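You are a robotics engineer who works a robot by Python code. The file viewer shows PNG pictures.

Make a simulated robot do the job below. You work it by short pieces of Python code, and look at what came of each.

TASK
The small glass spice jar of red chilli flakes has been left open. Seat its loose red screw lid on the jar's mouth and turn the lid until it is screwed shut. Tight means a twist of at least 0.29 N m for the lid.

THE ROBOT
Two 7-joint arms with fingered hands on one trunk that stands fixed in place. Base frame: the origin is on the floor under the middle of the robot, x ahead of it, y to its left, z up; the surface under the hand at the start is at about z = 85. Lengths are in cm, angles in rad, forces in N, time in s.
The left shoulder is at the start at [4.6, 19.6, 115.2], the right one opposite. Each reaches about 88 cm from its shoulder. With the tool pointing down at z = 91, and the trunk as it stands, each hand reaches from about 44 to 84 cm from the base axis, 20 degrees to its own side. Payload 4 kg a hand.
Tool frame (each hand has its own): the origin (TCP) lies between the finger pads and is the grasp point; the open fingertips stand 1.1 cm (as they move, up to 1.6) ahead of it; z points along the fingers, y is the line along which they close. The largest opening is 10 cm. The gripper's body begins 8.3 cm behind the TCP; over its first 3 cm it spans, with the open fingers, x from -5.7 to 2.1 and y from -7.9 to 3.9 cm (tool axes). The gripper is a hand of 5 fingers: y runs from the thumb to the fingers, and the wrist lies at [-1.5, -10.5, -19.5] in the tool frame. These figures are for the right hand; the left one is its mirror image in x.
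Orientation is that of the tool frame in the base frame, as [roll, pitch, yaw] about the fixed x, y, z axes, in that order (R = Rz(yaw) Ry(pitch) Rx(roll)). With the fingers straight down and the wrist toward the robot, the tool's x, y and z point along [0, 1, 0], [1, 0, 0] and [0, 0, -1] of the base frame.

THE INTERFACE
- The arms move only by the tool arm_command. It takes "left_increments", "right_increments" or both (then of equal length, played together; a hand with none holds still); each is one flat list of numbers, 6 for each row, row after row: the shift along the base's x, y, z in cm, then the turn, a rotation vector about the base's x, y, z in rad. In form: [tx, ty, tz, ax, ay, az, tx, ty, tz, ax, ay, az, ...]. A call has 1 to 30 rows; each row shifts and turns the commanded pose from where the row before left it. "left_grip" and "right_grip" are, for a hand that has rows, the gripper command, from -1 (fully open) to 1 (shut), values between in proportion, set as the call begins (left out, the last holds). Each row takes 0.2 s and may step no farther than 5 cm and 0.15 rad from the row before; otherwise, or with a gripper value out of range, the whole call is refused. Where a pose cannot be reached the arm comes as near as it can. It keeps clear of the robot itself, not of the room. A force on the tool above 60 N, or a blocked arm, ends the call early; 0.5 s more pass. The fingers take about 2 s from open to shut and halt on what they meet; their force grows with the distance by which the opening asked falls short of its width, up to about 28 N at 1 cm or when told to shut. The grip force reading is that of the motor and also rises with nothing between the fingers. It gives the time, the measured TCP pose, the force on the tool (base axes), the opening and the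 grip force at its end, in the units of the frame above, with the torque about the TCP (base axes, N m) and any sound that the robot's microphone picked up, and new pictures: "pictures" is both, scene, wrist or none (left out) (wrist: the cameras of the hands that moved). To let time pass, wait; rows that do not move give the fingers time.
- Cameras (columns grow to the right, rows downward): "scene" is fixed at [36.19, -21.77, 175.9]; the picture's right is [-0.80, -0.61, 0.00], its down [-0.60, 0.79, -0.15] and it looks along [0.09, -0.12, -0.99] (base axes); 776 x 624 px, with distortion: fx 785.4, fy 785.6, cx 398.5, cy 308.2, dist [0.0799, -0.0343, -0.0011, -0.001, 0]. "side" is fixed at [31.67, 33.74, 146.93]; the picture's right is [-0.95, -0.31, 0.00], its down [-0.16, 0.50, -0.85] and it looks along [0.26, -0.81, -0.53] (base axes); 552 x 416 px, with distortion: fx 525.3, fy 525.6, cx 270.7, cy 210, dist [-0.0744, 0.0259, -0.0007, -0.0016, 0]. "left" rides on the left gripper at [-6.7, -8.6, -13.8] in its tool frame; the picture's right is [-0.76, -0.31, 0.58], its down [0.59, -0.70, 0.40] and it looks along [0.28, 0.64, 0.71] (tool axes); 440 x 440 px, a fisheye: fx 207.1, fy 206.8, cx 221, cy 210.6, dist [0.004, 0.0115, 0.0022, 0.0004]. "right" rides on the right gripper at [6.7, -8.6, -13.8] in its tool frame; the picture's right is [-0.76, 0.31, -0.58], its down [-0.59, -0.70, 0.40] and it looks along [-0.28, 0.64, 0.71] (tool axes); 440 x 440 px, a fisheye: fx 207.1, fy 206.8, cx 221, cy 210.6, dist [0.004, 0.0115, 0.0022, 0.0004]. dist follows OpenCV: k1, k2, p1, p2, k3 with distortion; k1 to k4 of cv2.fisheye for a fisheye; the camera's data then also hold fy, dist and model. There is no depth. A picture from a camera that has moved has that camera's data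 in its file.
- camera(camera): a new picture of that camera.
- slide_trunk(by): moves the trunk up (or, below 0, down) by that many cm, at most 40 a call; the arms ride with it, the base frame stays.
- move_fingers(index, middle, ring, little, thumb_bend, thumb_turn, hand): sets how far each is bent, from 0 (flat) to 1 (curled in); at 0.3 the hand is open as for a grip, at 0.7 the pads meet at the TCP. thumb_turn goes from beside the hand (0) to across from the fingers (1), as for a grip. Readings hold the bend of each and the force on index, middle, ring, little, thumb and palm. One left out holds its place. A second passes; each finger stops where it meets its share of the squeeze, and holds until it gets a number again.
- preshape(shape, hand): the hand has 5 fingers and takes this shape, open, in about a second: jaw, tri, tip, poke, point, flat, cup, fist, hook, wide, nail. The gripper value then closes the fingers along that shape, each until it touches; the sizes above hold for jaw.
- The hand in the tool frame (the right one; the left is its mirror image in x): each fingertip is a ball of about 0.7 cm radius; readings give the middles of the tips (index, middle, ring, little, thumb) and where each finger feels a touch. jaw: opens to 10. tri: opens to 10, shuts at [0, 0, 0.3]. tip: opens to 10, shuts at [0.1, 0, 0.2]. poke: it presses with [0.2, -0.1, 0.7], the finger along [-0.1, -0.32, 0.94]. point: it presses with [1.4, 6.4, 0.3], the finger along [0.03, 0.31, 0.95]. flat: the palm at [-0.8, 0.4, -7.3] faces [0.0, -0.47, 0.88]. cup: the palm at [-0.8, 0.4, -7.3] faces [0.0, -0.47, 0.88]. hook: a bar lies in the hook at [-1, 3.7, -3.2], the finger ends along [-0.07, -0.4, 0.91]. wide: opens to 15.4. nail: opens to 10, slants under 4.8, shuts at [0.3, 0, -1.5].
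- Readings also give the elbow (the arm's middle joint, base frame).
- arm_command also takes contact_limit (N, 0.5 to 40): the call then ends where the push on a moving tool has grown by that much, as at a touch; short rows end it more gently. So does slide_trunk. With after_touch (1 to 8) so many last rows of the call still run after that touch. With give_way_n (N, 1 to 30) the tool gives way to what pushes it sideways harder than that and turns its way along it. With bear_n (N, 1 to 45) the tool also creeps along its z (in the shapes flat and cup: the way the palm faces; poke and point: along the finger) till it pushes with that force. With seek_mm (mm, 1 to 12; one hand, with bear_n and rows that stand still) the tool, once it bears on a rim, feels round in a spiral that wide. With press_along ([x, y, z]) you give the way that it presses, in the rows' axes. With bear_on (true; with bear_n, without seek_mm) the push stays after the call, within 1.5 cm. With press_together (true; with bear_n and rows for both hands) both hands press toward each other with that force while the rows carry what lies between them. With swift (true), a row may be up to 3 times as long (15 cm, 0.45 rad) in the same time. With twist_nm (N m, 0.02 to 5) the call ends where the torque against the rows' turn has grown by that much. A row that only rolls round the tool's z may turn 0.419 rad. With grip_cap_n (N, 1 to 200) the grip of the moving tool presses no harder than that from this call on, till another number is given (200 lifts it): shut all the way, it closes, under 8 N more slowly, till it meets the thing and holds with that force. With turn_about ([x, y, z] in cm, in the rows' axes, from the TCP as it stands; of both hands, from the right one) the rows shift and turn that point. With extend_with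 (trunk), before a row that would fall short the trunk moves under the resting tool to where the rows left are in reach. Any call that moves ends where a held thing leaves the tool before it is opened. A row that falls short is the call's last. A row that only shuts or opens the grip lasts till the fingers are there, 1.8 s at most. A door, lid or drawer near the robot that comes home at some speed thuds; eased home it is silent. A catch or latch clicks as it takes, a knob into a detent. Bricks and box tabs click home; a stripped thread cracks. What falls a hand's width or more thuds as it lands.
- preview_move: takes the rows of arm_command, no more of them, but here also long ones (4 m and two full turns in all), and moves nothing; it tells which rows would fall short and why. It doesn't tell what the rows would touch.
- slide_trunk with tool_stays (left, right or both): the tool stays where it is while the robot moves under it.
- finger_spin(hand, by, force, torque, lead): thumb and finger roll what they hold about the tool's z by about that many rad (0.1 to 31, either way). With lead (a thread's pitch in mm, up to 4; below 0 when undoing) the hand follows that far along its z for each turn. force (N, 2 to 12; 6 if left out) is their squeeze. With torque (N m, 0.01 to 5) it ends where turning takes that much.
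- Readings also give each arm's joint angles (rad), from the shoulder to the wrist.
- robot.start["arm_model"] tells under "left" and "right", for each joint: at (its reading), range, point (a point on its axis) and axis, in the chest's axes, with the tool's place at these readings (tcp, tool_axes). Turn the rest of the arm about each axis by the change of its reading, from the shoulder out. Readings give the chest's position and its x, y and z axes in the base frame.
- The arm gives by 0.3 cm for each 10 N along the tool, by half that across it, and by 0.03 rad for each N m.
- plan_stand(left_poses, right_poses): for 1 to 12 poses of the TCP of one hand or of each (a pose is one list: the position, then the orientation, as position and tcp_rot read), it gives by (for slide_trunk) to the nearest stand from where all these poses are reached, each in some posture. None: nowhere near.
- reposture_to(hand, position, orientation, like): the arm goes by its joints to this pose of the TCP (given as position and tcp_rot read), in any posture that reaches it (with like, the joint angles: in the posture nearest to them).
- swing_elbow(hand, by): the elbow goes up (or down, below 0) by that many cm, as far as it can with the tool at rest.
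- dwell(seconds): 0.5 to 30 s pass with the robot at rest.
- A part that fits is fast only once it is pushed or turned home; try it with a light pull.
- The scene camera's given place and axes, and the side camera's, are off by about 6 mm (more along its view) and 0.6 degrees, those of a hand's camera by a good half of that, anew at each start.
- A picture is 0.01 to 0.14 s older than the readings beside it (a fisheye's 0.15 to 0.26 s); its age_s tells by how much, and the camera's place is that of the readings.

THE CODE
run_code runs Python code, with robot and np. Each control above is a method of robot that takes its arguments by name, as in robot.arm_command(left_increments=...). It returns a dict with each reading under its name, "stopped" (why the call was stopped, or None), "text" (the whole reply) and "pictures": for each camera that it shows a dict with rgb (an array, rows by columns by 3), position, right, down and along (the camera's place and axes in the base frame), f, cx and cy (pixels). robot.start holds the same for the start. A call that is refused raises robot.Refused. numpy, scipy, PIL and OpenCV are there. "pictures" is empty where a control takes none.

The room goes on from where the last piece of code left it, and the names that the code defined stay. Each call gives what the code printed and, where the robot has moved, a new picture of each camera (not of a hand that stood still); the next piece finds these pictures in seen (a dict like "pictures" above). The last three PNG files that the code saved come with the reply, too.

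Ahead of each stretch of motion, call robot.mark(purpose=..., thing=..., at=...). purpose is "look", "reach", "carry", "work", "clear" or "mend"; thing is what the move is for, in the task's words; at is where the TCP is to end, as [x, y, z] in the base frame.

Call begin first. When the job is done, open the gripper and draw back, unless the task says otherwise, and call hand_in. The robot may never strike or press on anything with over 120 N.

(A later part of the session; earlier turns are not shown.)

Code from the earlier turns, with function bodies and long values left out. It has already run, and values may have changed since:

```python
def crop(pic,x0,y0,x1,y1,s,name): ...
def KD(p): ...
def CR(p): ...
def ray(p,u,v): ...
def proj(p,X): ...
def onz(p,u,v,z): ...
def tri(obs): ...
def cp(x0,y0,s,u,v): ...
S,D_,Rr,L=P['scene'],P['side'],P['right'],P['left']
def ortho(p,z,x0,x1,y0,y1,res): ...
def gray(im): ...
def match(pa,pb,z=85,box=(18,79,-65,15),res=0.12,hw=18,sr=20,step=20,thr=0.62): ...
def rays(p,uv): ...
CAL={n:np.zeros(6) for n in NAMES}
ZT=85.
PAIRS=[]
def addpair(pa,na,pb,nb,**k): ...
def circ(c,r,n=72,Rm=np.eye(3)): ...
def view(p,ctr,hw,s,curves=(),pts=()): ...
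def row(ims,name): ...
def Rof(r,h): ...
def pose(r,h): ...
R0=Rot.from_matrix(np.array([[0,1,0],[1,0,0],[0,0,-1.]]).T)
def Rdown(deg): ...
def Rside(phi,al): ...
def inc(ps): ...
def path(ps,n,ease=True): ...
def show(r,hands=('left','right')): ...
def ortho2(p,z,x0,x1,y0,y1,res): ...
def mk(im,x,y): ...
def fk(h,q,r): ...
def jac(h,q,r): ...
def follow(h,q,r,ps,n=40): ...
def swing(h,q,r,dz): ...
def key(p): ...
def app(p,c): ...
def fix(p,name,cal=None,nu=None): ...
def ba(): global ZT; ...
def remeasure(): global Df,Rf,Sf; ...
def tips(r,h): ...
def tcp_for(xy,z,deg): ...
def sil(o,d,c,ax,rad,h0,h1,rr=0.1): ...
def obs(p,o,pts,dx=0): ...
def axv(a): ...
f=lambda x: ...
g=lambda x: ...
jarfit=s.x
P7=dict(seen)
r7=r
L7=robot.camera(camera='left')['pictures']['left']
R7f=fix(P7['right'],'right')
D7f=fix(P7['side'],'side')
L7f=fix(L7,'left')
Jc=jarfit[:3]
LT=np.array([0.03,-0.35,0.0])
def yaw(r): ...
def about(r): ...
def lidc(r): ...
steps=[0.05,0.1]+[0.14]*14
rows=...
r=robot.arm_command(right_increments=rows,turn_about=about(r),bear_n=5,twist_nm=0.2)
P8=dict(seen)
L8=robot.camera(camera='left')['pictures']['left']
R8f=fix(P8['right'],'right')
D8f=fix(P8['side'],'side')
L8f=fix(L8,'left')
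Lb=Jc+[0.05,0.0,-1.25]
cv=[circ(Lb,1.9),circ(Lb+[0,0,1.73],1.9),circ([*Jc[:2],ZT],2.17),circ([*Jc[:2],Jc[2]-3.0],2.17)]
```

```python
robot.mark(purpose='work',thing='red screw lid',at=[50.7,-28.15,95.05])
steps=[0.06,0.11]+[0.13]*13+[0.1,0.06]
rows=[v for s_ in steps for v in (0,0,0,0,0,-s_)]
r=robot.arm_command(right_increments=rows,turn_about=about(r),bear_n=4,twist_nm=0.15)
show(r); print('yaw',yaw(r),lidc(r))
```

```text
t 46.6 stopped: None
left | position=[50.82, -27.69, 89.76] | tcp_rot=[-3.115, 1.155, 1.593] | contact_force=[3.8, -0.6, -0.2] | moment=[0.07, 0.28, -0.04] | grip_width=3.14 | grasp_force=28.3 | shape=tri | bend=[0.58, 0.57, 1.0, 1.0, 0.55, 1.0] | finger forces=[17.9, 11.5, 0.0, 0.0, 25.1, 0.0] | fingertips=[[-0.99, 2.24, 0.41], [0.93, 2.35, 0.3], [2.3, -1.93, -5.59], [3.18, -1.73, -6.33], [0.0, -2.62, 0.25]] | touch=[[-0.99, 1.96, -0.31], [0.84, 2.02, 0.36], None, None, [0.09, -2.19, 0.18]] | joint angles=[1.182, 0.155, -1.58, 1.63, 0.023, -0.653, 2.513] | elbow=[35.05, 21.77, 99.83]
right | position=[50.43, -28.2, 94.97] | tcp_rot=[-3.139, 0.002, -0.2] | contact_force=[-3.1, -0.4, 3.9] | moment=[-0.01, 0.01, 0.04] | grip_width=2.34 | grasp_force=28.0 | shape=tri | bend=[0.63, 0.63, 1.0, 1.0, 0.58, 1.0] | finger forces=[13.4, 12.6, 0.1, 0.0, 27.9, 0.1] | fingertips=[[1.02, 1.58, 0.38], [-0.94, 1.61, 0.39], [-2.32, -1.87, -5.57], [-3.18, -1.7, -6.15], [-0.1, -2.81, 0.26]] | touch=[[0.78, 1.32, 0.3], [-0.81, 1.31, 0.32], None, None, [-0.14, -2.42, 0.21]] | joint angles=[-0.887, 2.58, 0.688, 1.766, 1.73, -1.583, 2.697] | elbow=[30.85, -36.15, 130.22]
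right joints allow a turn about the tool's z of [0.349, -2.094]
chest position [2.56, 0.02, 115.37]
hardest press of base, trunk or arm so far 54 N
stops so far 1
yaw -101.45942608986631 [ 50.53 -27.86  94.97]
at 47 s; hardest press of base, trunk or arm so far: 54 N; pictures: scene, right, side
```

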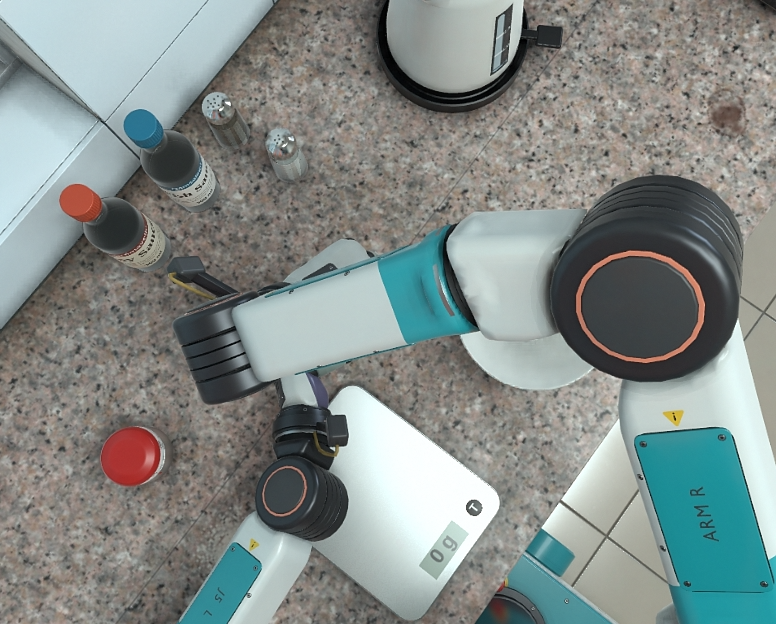

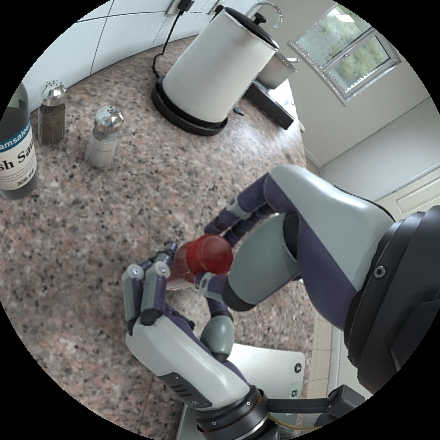

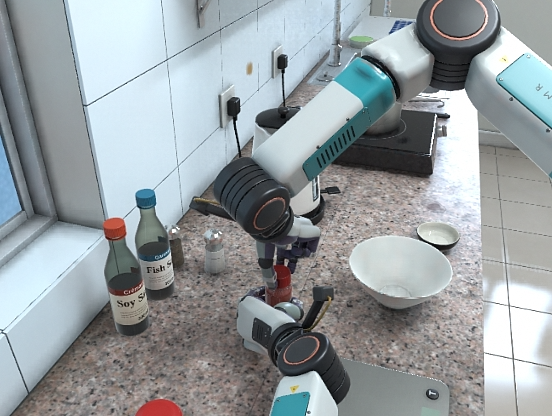

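```python
P9=dict(seen); r9=r
AX=np.array([50.62,-27.75])
tg=tcp_for(AX,95.0,135)
robot.mark(purpose='reach',thing='red screw lid',at=tg.round(2).tolist())
p,Rm=pose(r,'right')
tot=np.radians(135-yaw(r)); w=np.array([.3,.6,.85]+[1]*14+[.85,.6,.3]); w=w/w.sum()*tot
d0=AX-p[:2]; d1=tg[:2]-AX
rows=[0]*6*2+[d0[0],d0[1],0.14,0,0,0]+[float(v) for s_ in w for v in (0,0,0,0,0,s_)]+[d1[0],d1[1],0,0,0,0]
print(w.max(),len(rows)//6)
r=robot.arm_command(right_increments=[float(v) for v in rows],right_grip=-0.15)
show(r); print('yaw',yaw(r),lidc(r))
```

```text
0.23582831615110558 24
t 53.2 stopped: None
left | position=[50.72, -27.77, 89.88] | tcp_rot=[-3.133, 1.154, 1.576] | contact_force=[-0.1, -0.5, 2.3] | moment=[0.04, 0.03, -0.01] | grip_width=3.15 | grasp_force=27.9 | shape=tri | bend=[0.59, 0.57, 1.0, 1.0, 0.55, 1.0] | finger forces=[15.7, 11.6, 0.1, 0.1, 26.5, 0.1] | fingertips=[[-0.85, 2.23, 0.35], [0.93, 2.35, 0.3], [2.3, -1.93, -5.59], [3.18, -1.73, -6.33], [-0.03, -2.77, 0.27]] | touch=[[-0.7, 1.86, -0.37], [0.84, 1.96, 0.4], None, None, [0.07, -2.36, 0.18]] | joint angles=[1.182, 0.157, -1.574, 1.639, 0.017, -0.66, 2.508] | elbow=[35.16, 21.77, 99.57]
right | position=[50.65, -27.41, 94.96] | tcp_rot=[-3.137, 0.0, -2.36] | contact_force=[0.2, 0.2, 0.7] | moment=[-0.03, 0.02, -0.01] | grip_width=5.92 | grasp_force=0.1 | shape=tri | bend=[0.47, 0.47, 0.94, 0.96, 0.46, 1.0] | finger forces=[0.1, 0.0, 0.0, 0.0, 0.1, 0.1] | fingertips=[[0.92, 3.54, 0.39], [-0.89, 3.6, 0.43], [-2.41, -1.61, -4.09], [-3.29, -1.67, -4.83], [0.04, -3.72, 0.29]] | joint angles=[-1.138, 2.339, 0.958, 1.302, 2.491, -1.581, -2.051] | elbow=[29.36, -42.77, 122.08]
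right joints allow a turn about the tool's z of [1.745, -1.222]
chest position [2.66, 0.05, 115.21]
hardest press of base, trunk or arm so far 54 N
stops so far 1
yaw 134.78165822949194 [ 50.88 -27.68  94.96]
at 53 s; hardest press of base, trunk or arm so far: 54 N; pictures: scene, right, side
```

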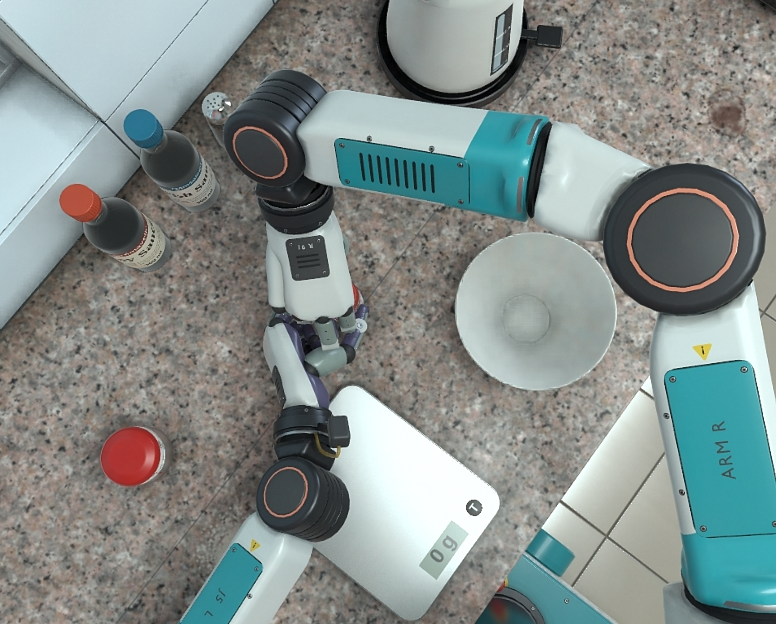

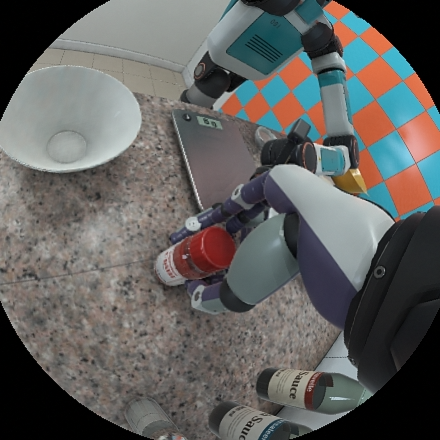

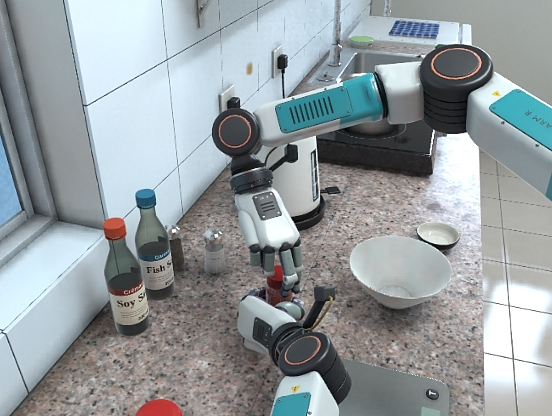

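```python
P10=dict(seen); r10=r
Rn=robot.camera(camera='right')['pictures']['right']
def toolcam(pic,rr):
    q=app(pic,CAL['right']); p,Rm=pose(rr,'right'); M=Rm.as_matrix().T; o=dict(q)
    o['position']=M@(q['position']-p)
    for k in('right','down','along'): o[k]=M@q[k]
    return o
def lidfit_tool(pic,rr):
    tc=toolcam(pic,rr); return tc
ims=[]
for pic,rr in((P7['right'],r7),(P9['right'],r9),(Rn,r10)):
    tc=toolcam(pic,rr); c0=np.array([0.03,-0.45,-0.45])
    ims.append(view(tc,c0,36,8,[circ(c0,1.88),circ(c0+[0,0,1.73],1.88)],[c0]))
row(ims,'a.png')
tc=toolcam(Rn,r10); c0=np.array([0.03,-0.45,-0.45]); print([(proj(tc,c0+0.1*e)-proj(tc,c0))*8 for e in np.eye(3)])
```

```text
a.png [(178, 218, 8), (179, 220, 8), (178, 217, 8)]
[array([[-7.3148413 , -4.97695678]]), array([[ 3.08441222, -7.70883267]]), array([[-5.28619226,  2.27634439]])]
at 53 s; hardest press of base, trunk or arm so far: 54 N; pictures: a.png
```

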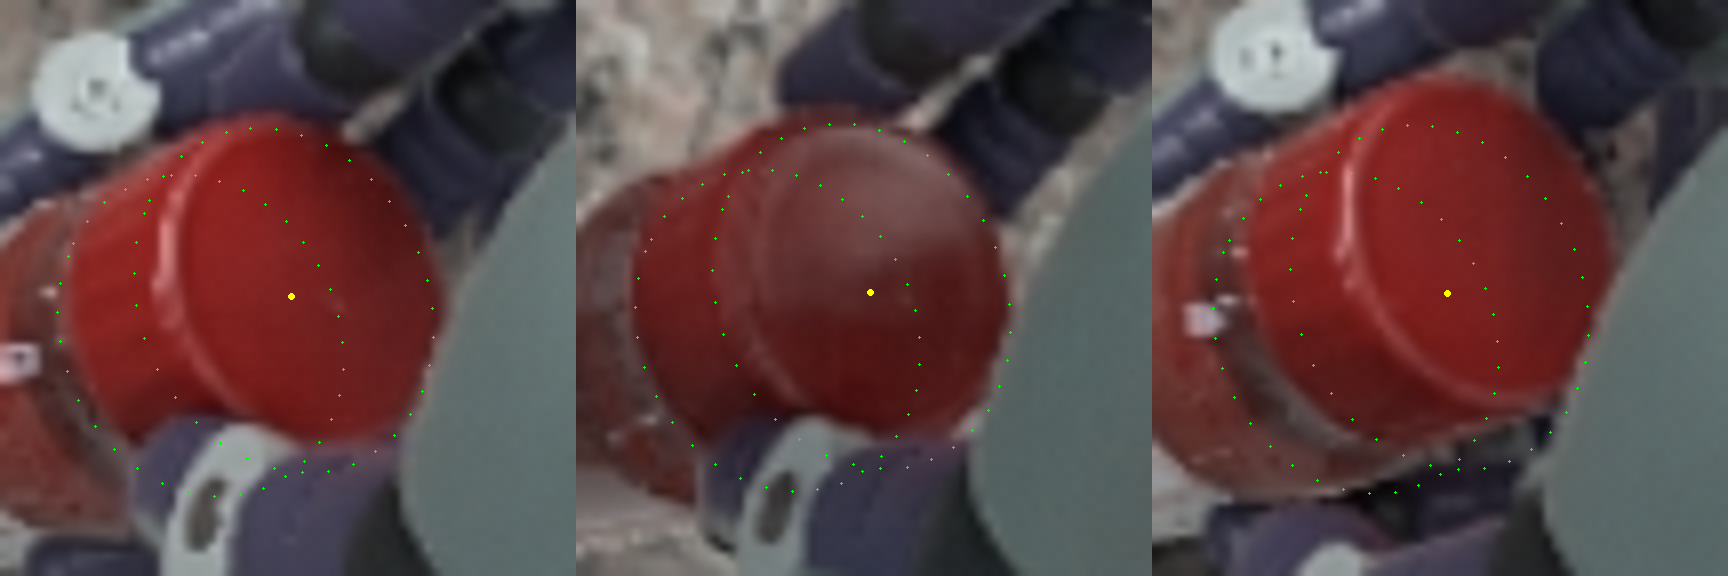

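```python
L10=robot.camera(camera='left')['pictures']['left']; D10=robot.camera(camera='side')['pictures']['side']
PAIRS[:]=[P_ for P_ in PAIRS if P_[3] is not P8['right']]
addpair(S,'scene',Rn,'right',sr=8,box=(25,74,-55,-15))
addpair(S,'scene',L10,'left',sr=8,box=(34,76,-60,-10))
ba()
Rf_,Lf_,Df_=fix(Rn,'right'),fix(L10,'left'),fix(D10,'side')
Lb=np.array([50.6,-27.75,93.7])
cv=[circ(Lb,1.9),circ(Lb+[0,0,1.73],1.9),circ([*Jc[:2],ZT],2.17)]
tp=tips(r,'right')[[0,1,4]]
row([view(Rf_,Jc-[0,0,2],55,8,cv,tp),view(Lf_,Jc-[0,0,1],55,8,cv,tp)],'a.png')
row([view(Df_,Jc,30,12,cv,tp)],'c.png')
```

```text
scene right 70 [-0.12  0.19  0.97] [0.06 0.04]
scene left 49 [ 0.04 -0.01  0.94] [0.04 0.04]
scene [-1.01  0.22  0.44] [-0.02 -0.35  0.32] sd [0.07 0.08 0.1 ]
side [-0.3   0.05  0.71] [-0.19 -0.08 -0.03] sd [0.1  0.06 0.12]
right [ 0.34 -0.06 -0.33] [ 0.19  0.16 -0.01] sd [0.04 0.03 0.04]
left [ 0.36 -0.14  0.39] [ 0.3   0.19 -0.03] sd [0.05 0.05 0.04]
nu [[0.09, -0.02, 0.03, 0.02, -0.0, -0.09], [-0.0, -0.04, -0.03, 0.01, 0.08, 0.11], [0.03, 0.17, -0.14, 0.01, -0.13, -0.01], [0.02, -0.0, 0.02, 0.01, 0.11, 0.0], [0.02, -0.0, 0.03, 0.05, 0.06, -0.07], [-0.04, -0.1, -0.0, 0.09, -0.12, 0.01], [0.02, -0.03, 0.1, -0.01, -0.08, 0.05], [-0.0, -0.06, 0.08, 0.08, -0.05, -0.07], [-0.07, -0.0, -0.02, 0.06, -0.05, 0.06], [0.04, 0.01, 0.02, -0.02, -0.0, -0.04], [0.05, -0.07, -0.05, -0.31, 0.32, 0.39], [0.05, -0.03, -0.05, 0.08, 0.07, -0.04], [0.01, -0.01, 0.17, 0.01, 0.04, -0.18], [0.02, 0.08, -0.06, 0.0, -0.11, -0.03], [-0.12, -0.04, -0.05, 0.03, 0.03, 0.06], [-0.11, 0.13, -0.02, -0.02, -0.05, -0.08], [0.01, 0.01, -0.04, -0.03, -0.06, -0.09]]
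ZT 85.32 0.07 resid [0.007, 0.012, 0.006, 0.007, 0.008, 0.013, 0.006, 0.012, 0.006, 0.006, 0.016, 0.008, 0.005, 0.007, 0.008, 0.009, 0.01, 0.008]
a.png [(146, 200, 8), (190, 165, 8)]
c.png [(248, 244, 12)]
at 53 s; hardest press of base, trunk or arm so far: 54 N; pictures: a.png, c.png
```

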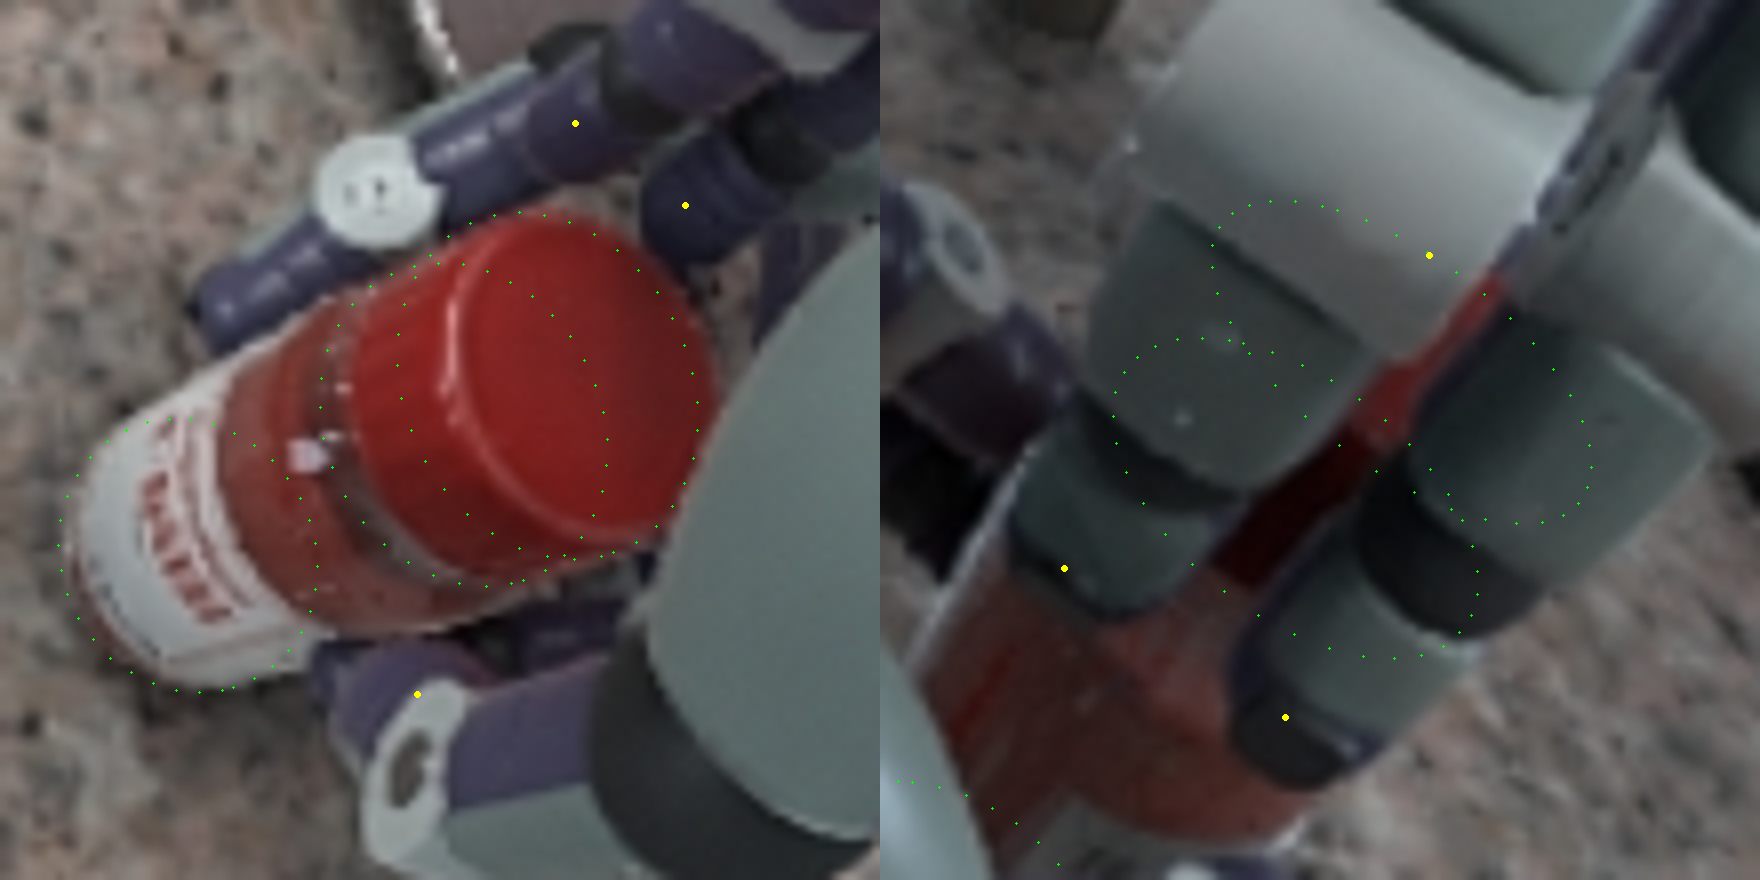

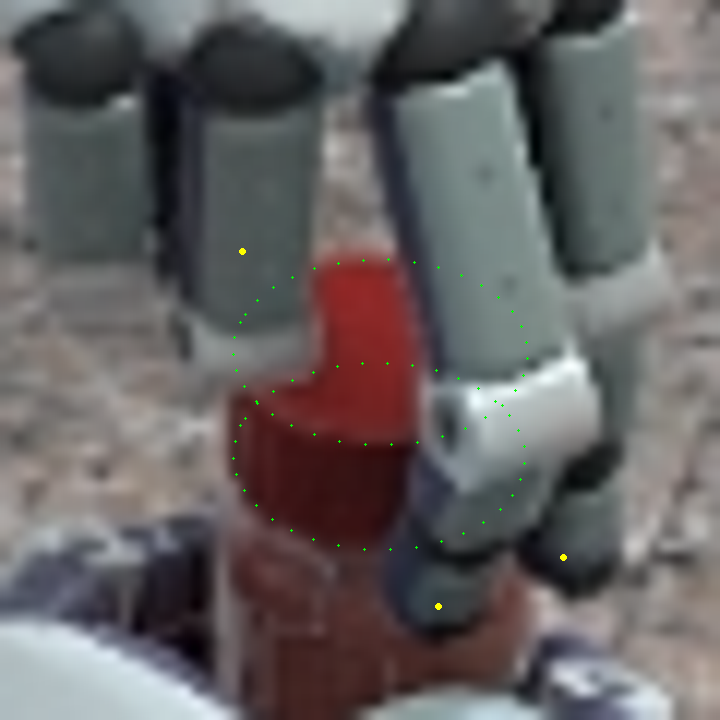

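```python
robot.mark(purpose='reach',thing='red screw lid',at=[50.42,-27.3,95.05])
r=robot.arm_command(right_increments=[-0.23,0.1,0.1,0,0,0]+[0]*6*7,right_grip=1)
show(r); print('yaw',yaw(r),lidc(r))
```

```text
t 55.3 stopped: None
left | position=[50.7, -27.79, 89.9] | tcp_rot=[-3.133, 1.154, 1.576] | contact_force=[-0.1, 0.8, 3.1] | mean force=[-0.14, -0.37, 2.56] | moment=[0.06, 0.05, -0.03] | grip_width=3.16 | grasp_force=28.1 | shape=tri | bend=[0.59, 0.57, 1.0, 1.0, 0.55, 1.0] | finger forces=[16.0, 11.8, 0.1, 0.0, 26.7, 0.0] | fingertips=[[-0.85, 2.23, 0.35], [0.93, 2.35, 0.3], [2.3, -1.93, -5.59], [3.18, -1.73, -6.33], [0.08, -2.66, 0.32]] | touch=[[-0.78, 1.89, -0.32], [0.92, 2.03, 0.47], None, None, [0.08, -2.15, 0.24]] | joint angles=[1.182, 0.157, -1.574, 1.639, 0.021, -0.66, 2.508] | elbow=[35.16, 21.77, 99.57]
right | position=[50.28, -27.26, 95.14] | tcp_rot=[-3.138, 0.0, -2.363] | contact_force=[-0.5, -0.4, 0.3] | mean force=[-0.07, -0.03, 0.12] | moment=[-0.03, -0.03, 0.01] | grip_width=2.57 | grasp_force=28.0 | shape=tri | bend=[0.6, 0.61, 0.97, 1.0, 0.55, 1.0] | finger forces=[12.8, 10.9, 0.0, 0.0, 26.2, 0.0] | fingertips=[[0.94, 1.91, 0.48], [-1.17, 1.89, 0.44], [-2.33, -1.77, -4.79], [-3.22, -1.86, -5.59], [-0.09, -2.6, 0.27]] | touch=[[0.74, 1.45, 0.33], [-0.94, 1.52, 0.33], None, None, [0.03, -2.16, 0.3]] | joint angles=[-1.131, 2.334, 0.958, 1.319, 2.489, -1.574, -2.04] | elbow=[29.17, -42.49, 122.09]
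right joints allow a turn about the tool's z of [1.745, -1.222]
chest position [2.67, 0.04, 115.21]
hardest press of base, trunk or arm so far 54 N
stops so far 1
yaw 134.60988814587645 [ 50.5  -27.53  95.14]
at 55 s; hardest press of base, trunk or arm so far: 54 N; pictures: scene, right, side
```

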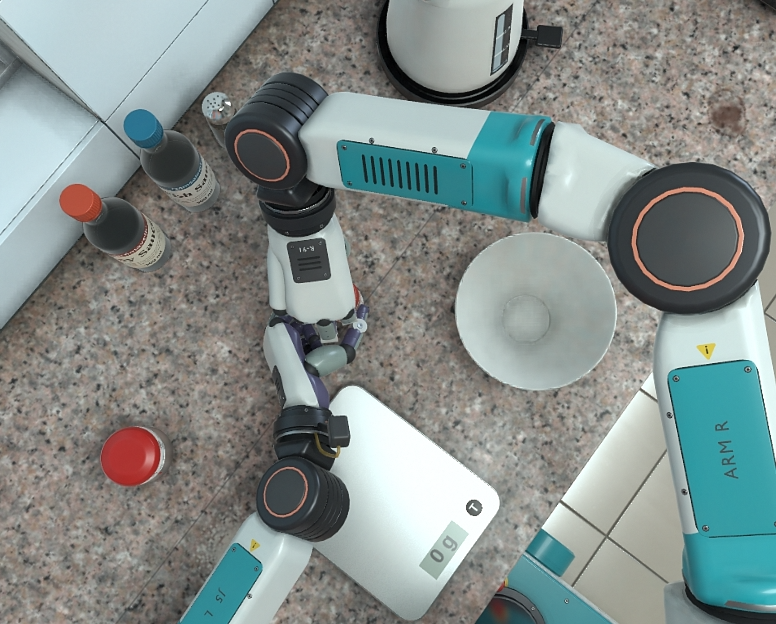

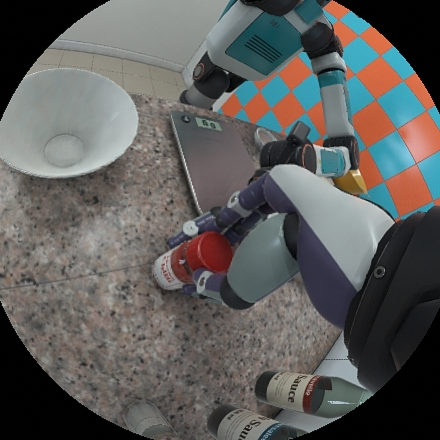

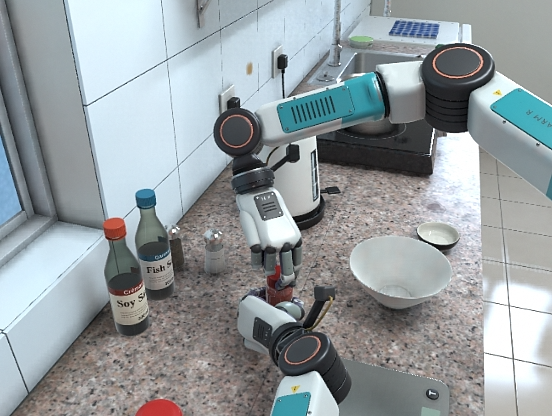

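```python
LT=np.array([-0.04,-0.27,0.0])
robot.mark(purpose='work',thing='red screw lid',at=[50.7,-27.7,94.9])
steps=[0.05]+[0.1]*29
rows=[v for s_ in steps for v in (0,0,0,0,0,-s_)]
r=robot.arm_command(right_increments=rows,turn_about=about(r),bear_n=4,twist_nm=0.15)
show(r); print('yaw',yaw(r),lidc(r))
```

```text
t 57.3 stopped: stopped in row 7 (right hand): the torque grew by the amount asked; the commanded pose is now the measured one
left | position=[50.84, -27.68, 89.85] | tcp_rot=[-3.097, 1.152, 1.598] | contact_force=[1.4, -0.5, 1.7] | moment=[0.01, 0.19, -0.18] | grip_width=3.13 | grasp_force=27.9 | shape=tri | bend=[0.58, 0.56, 1.0, 1.0, 0.58, 1.0] | finger forces=[17.1, 11.5, 0.0, 0.0, 26.1, 0.0] | fingertips=[[-1.07, 2.24, 0.4], [0.9, 2.46, 0.34], [2.3, -1.93, -5.59], [3.18, -1.73, -6.33], [0.07, -2.57, 0.22]] | touch=[[-0.96, 2.08, -0.26], [0.83, 2.02, 0.4], None, None, [0.16, -2.17, 0.22]] | joint angles=[1.194, 0.161, -1.58, 1.635, 0.049, -0.644, 2.501] | elbow=[35.19, 22.27, 99.81]
right | position=[50.34, -27.22, 95.0] | tcp_rot=[-3.129, -0.007, -2.906] | contact_force=[-2.1, 0.4, 2.7] | moment=[-0.04, -0.04, 0.17] | grip_width=2.4 | grasp_force=28.2 | shape=tri | bend=[0.61, 0.6, 1.0, 1.0, 0.58, 1.0] | finger forces=[15.1, 13.4, 0.1, 0.0, 28.3, 0.1] | fingertips=[[0.81, 1.74, 0.36], [-1.17, 1.89, 0.44], [-2.33, -1.86, -5.45], [-3.17, -1.67, -6.32], [-0.37, -2.61, 0.17]] | touch=[[0.72, 1.5, 0.2], [-0.96, 1.57, 0.25], None, None, [-0.41, -2.06, 0.23]] | joint angles=[-1.045, 2.18, 0.901, 1.496, 2.512, -1.253, -1.593] | elbow=[25.03, -46.58, 122.63]
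right joints allow a turn about the tool's z of [1.222, -1.745]
chest position [2.65, 0.03, 115.2]
hardest press of base, trunk or arm so far 54 N
stops so far 1
stopped in row 7 (right hand) the torque grew by the amount asked; the commanded pose is now the measured one
yaw 103.5025274935588 [ 50.44 -27.47  95.  ]
at 57 s; hardest press of base, trunk or arm so far: 54 N; pictures: scene, right, side
```

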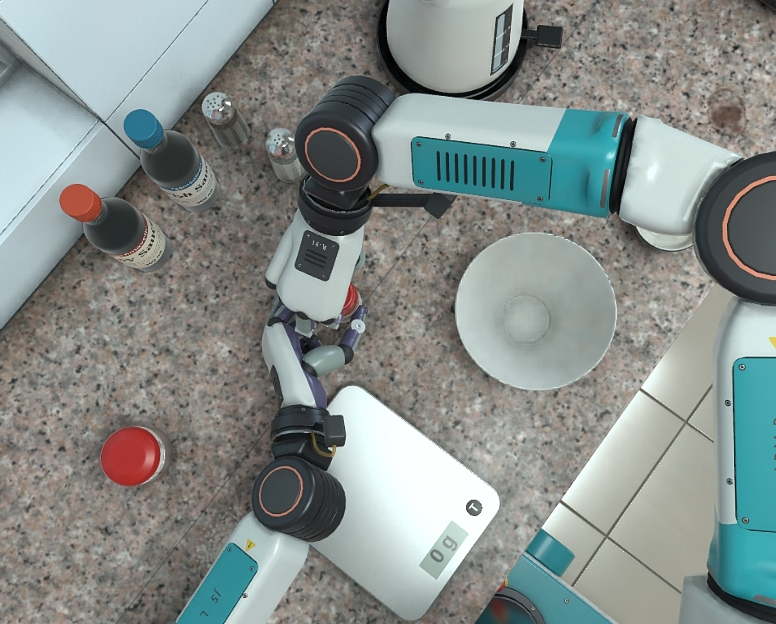

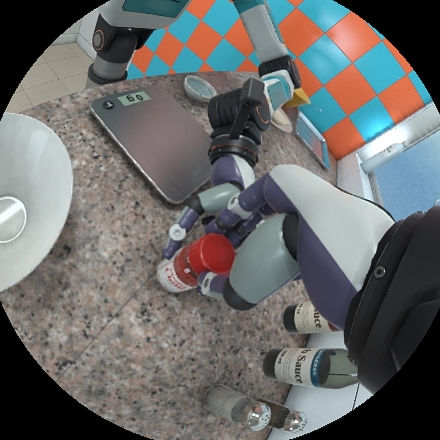

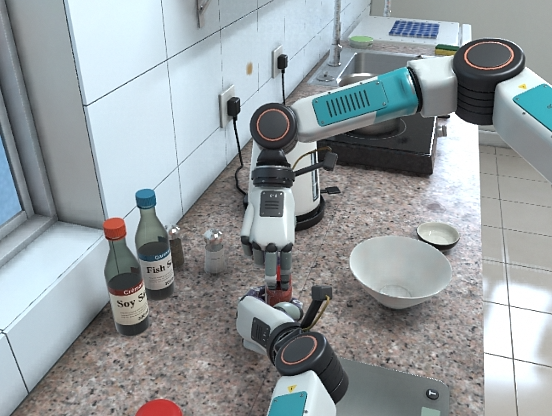

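```python
P11=dict(seen); r11=r
L11=robot.camera(camera='left')['pictures']['left']
robot.mark(purpose='work',thing='red screw lid',at=[50.4,-27.25,94.95])
rows=[0,0,0,0,0,-0.03]*16
r=robot.arm_command(right_increments=rows,turn_about=about(r),bear_n=4,twist_nm=0.2)
show(r); print('yaw',yaw(r),lidc(r))
L12=robot.camera(camera='left')['pictures']['left']
row([view(fix(p_,'left'),Jc-[0,0,3],70,5) for p_ in(L10,L11,L12)],'a.png')
```

```text
t 60.4 stopped: stopped in row 8 (right hand): the torque grew by the amount asked; the commanded pose is now the measured one
left | position=[50.71, -27.82, 89.85] | tcp_rot=[-3.112, 1.151, 1.566] | contact_force=[-0.3, -0.4, 1.5] | moment=[0.07, 0.0, -0.35] | grip_width=3.14 | grasp_force=28.7 | shape=tri | bend=[0.58, 0.56, 1.0, 1.0, 0.58, 1.0] | finger forces=[17.2, 10.7, 0.0, 0.1, 26.3, 0.0] | fingertips=[[-0.88, 2.27, 0.46], [0.9, 2.46, 0.34], [2.3, -1.93, -5.59], [3.18, -1.73, -6.33], [0.07, -2.57, 0.22]] | touch=[[-0.89, 2.03, -0.14], [0.86, 2.02, 0.33], None, None, [0.25, -2.18, 0.17]] | joint angles=[1.199, 0.162, -1.583, 1.634, 0.058, -0.627, 2.489] | elbow=[35.48, 22.13, 99.77]
right | position=[50.53, -27.3, 95.06] | tcp_rot=[-3.13, -0.003, -3.094] | contact_force=[1.8, 1.1, 1.3] | moment=[-0.02, -0.05, 0.44] | grip_width=2.36 | grasp_force=28.4 | shape=tri | bend=[0.62, 0.61, 1.0, 1.0, 0.58, 1.0] | finger forces=[18.0, 12.1, 0.0, 0.0, 29.5, 0.0] | fingertips=[[1.12, 1.75, 0.4], [-0.75, 1.92, 0.31], [-2.33, -1.86, -5.45], [-3.17, -1.67, -6.32], [0.09, -2.72, 0.26]] | touch=[[0.96, 1.46, 0.24], [-0.59, 1.52, 0.21], None, None, [0.1, -2.16, 0.32]] | joint angles=[-1.005, 2.131, 0.867, 1.564, 2.489, -1.127, -1.429] | elbow=[23.44, -47.66, 122.33]
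right joints allow a turn about the tool's z of [1.047, -2.094]
chest position [2.66, 0.04, 115.2]
hardest press of base, trunk or arm so far 54 N
stops so far 1
stopped in row 8 (right hand) the torque grew by the amount asked; the commanded pose is now the measured one
yaw 92.72867556502015 [ 50.58 -27.57  95.06]
a.png [(161, 168, 5), (163, 167, 5), (161, 167, 5)]
at 60 s; hardest press of base, trunk or arm so far: 54 N; pictures: scene, right, side
```

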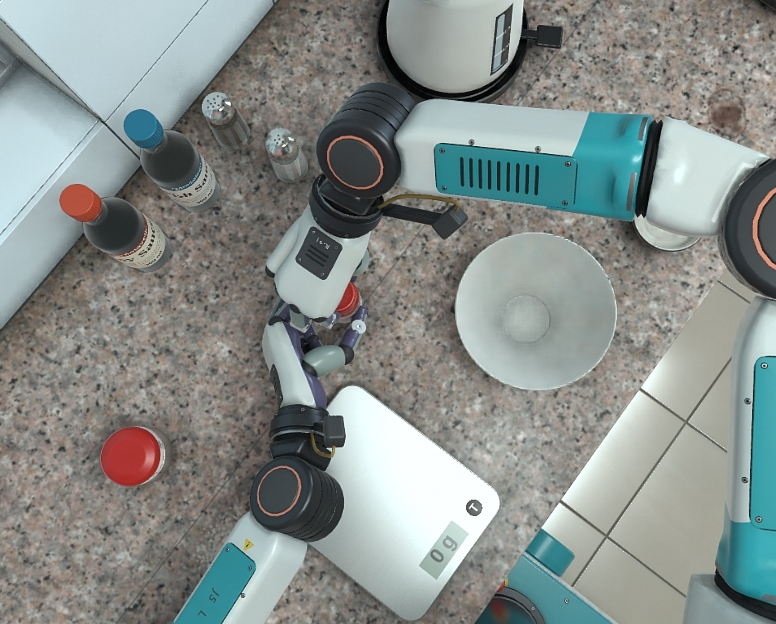

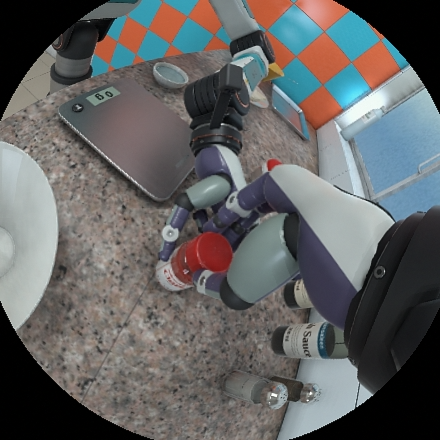

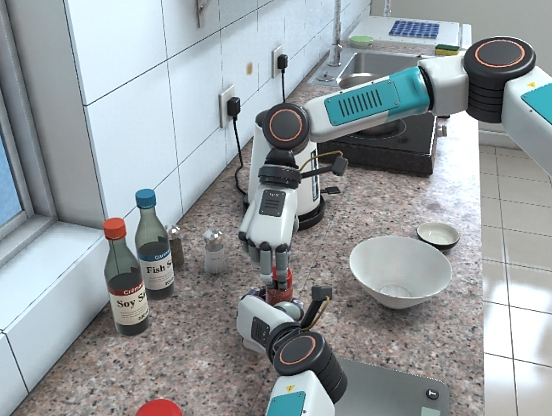

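View /workdir/runs/start0/a.png

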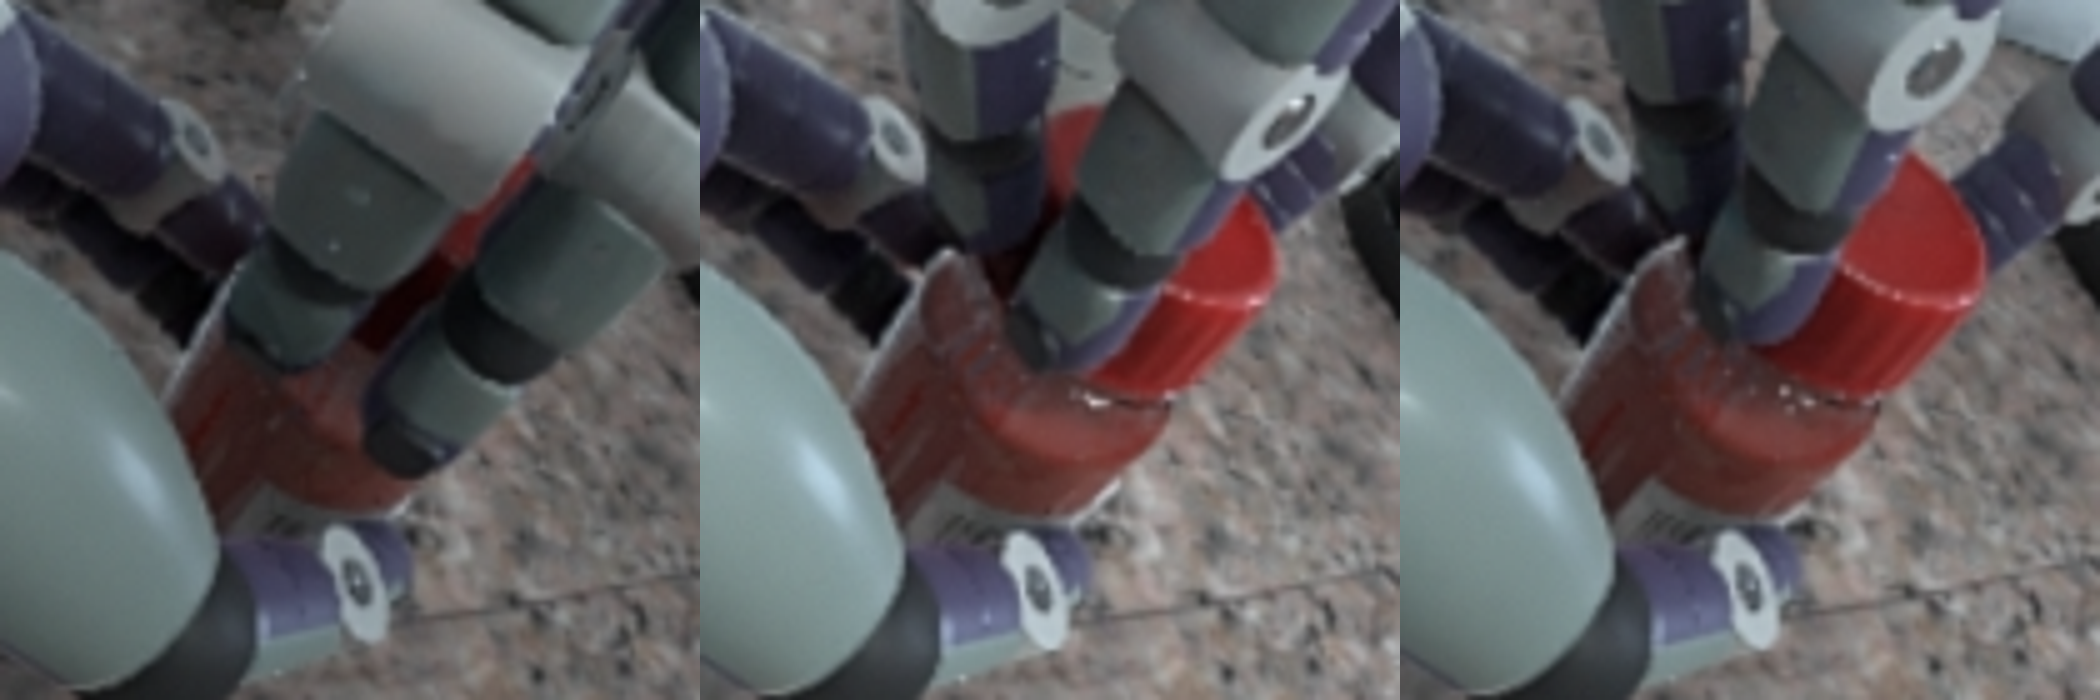

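```python
print(r['text'][-500:])
P12=dict(seen); r12=r
R12=robot.camera(camera='right')['pictures']['right']
addpair(S,'scene',R12,'right',sr=8,box=(25,74,-55,-15))
addpair(S,'scene',L12,'left',sr=8,box=(34,76,-60,-10))
ba()
Rf_,Lf_,Df_=fix(R12,'right'),fix(L12,'left'),fix(P12['side'],'side')
Lb=np.array([50.7,-27.72,93.75])
cv=[circ(Lb,1.9),circ(Lb+[0,0,1.73],1.9),circ([*Jc[:2],ZT],2.17)]
row([view(Rf_,Jc-[0,0,2],55,8,cv),view(Lf_,Jc-[0,0,1],55,8,cv)],'d.png')
row([view(Df_,Jc,30,12,cv)],'e.png')
crop(R12,140,30,340,180,6,'f.png')
```

```text
gles: [-1.005, 2.131, 0.867, 1.564, 2.489, -1.127, -1.429]
right_elbow: [23.44, -47.66, 122.33]
right joints allow a turn about the tool's z of: [1.047, -2.094]
trunk travel left (down, up): [-34.9, 39.8]
chest position: [2.66, 0.04, 115.2]
chest axes: [[0.9962, -0.0001, -0.0871], [0.0001, 1.0, 0.0], [0.0871, 0.0, 0.9962]]
hardest press of base, trunk or arm so far: 54 N
stops so far: 1
stopped in row 8 (right hand): the torque grew by the amount asked; the commanded pose is now the measured one
scene right 64 [-0.03 -0.03  0.96] [0.02 0.04]
scene left 47 [-0.04  0.05  0.93] [0.05 0.05]
scene [-1.02  0.25  0.46] [-0.01 -0.34  0.33] sd [0.07 0.08 0.1 ]
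side [-0.31  0.06  0.73] [-0.19 -0.07 -0.02] sd [0.09 0.06 0.12]
right [ 0.34 -0.06 -0.33] [ 0.19  0.17 -0.03] sd [0.04 0.03 0.04]
left [ 0.37 -0.14  0.4 ] [ 0.31  0.18 -0.04] sd [0.04 0.05 0.04]
nu [[0.09, -0.02, 0.03, 0.01, -0.0, -0.07], [0.0, -0.04, -0.03, 0.01, 0.09, 0.12], [0.03, 0.17, -0.14, 0.01, -0.13, 0.01], [0.01, -0.0, 0.02, 0.0, 0.12, 0.02], [0.02, -0.0, 0.03, 0.05, 0.07, -0.05], [-0.04, -0.1, -0.0, 0.08, -0.12, 0.02], [0.01, -0.03, 0.1, -0.02, -0.07, 0.06], [0.0, -0.06, 0.08, 0.07, -0.05, -0.06], [-0.07, 0.0, -0.02, 0.06, -0.05, 0.08], [0.03, 0.01, 0.02, -0.03, 0.01, -0.03], [0.05, -0.07, -0.04, -0.31, 0.32, 0.41], [0.05, -0.03, -0.05, 0.08, 0.07, -0.03], [0.01, -0.01, 0.17, 0.01, 0.04, -0.16], [0.01, 0.08, -0.07, -0.0, -0.09, -0.01], [-0.13, -0.05, -0.05, 0.02, 0.04, 0.08], [-0.11, 0.13, -0.02, -0.03, -0.05, -0.06], [-0.0, 0.01, -0.04, -0.03, -0.04, -0.07], [0.0, -0.01, -0.01, 0.05, -0.0, -0.14], [0.05, 0.01, 0.02, 0.06, -0.13, -0.11]]
ZT 85.32 0.07 resid [0.007, 0.012, 0.006, 0.008, 0.008, 0.013, 0.007, 0.012, 0.006, 0.006, 0.016, 0.008, 0.005, 0.007, 0.008, 0.009, 0.01, 0.007, 0.007, 0.01]
d.png [(145, 206, 8), (190, 164, 8)]
e.png [(248, 244, 12)]
at 60 s; hardest press of base, trunk or arm so far: 54 N; pictures: d.png, e.png, f.png
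```

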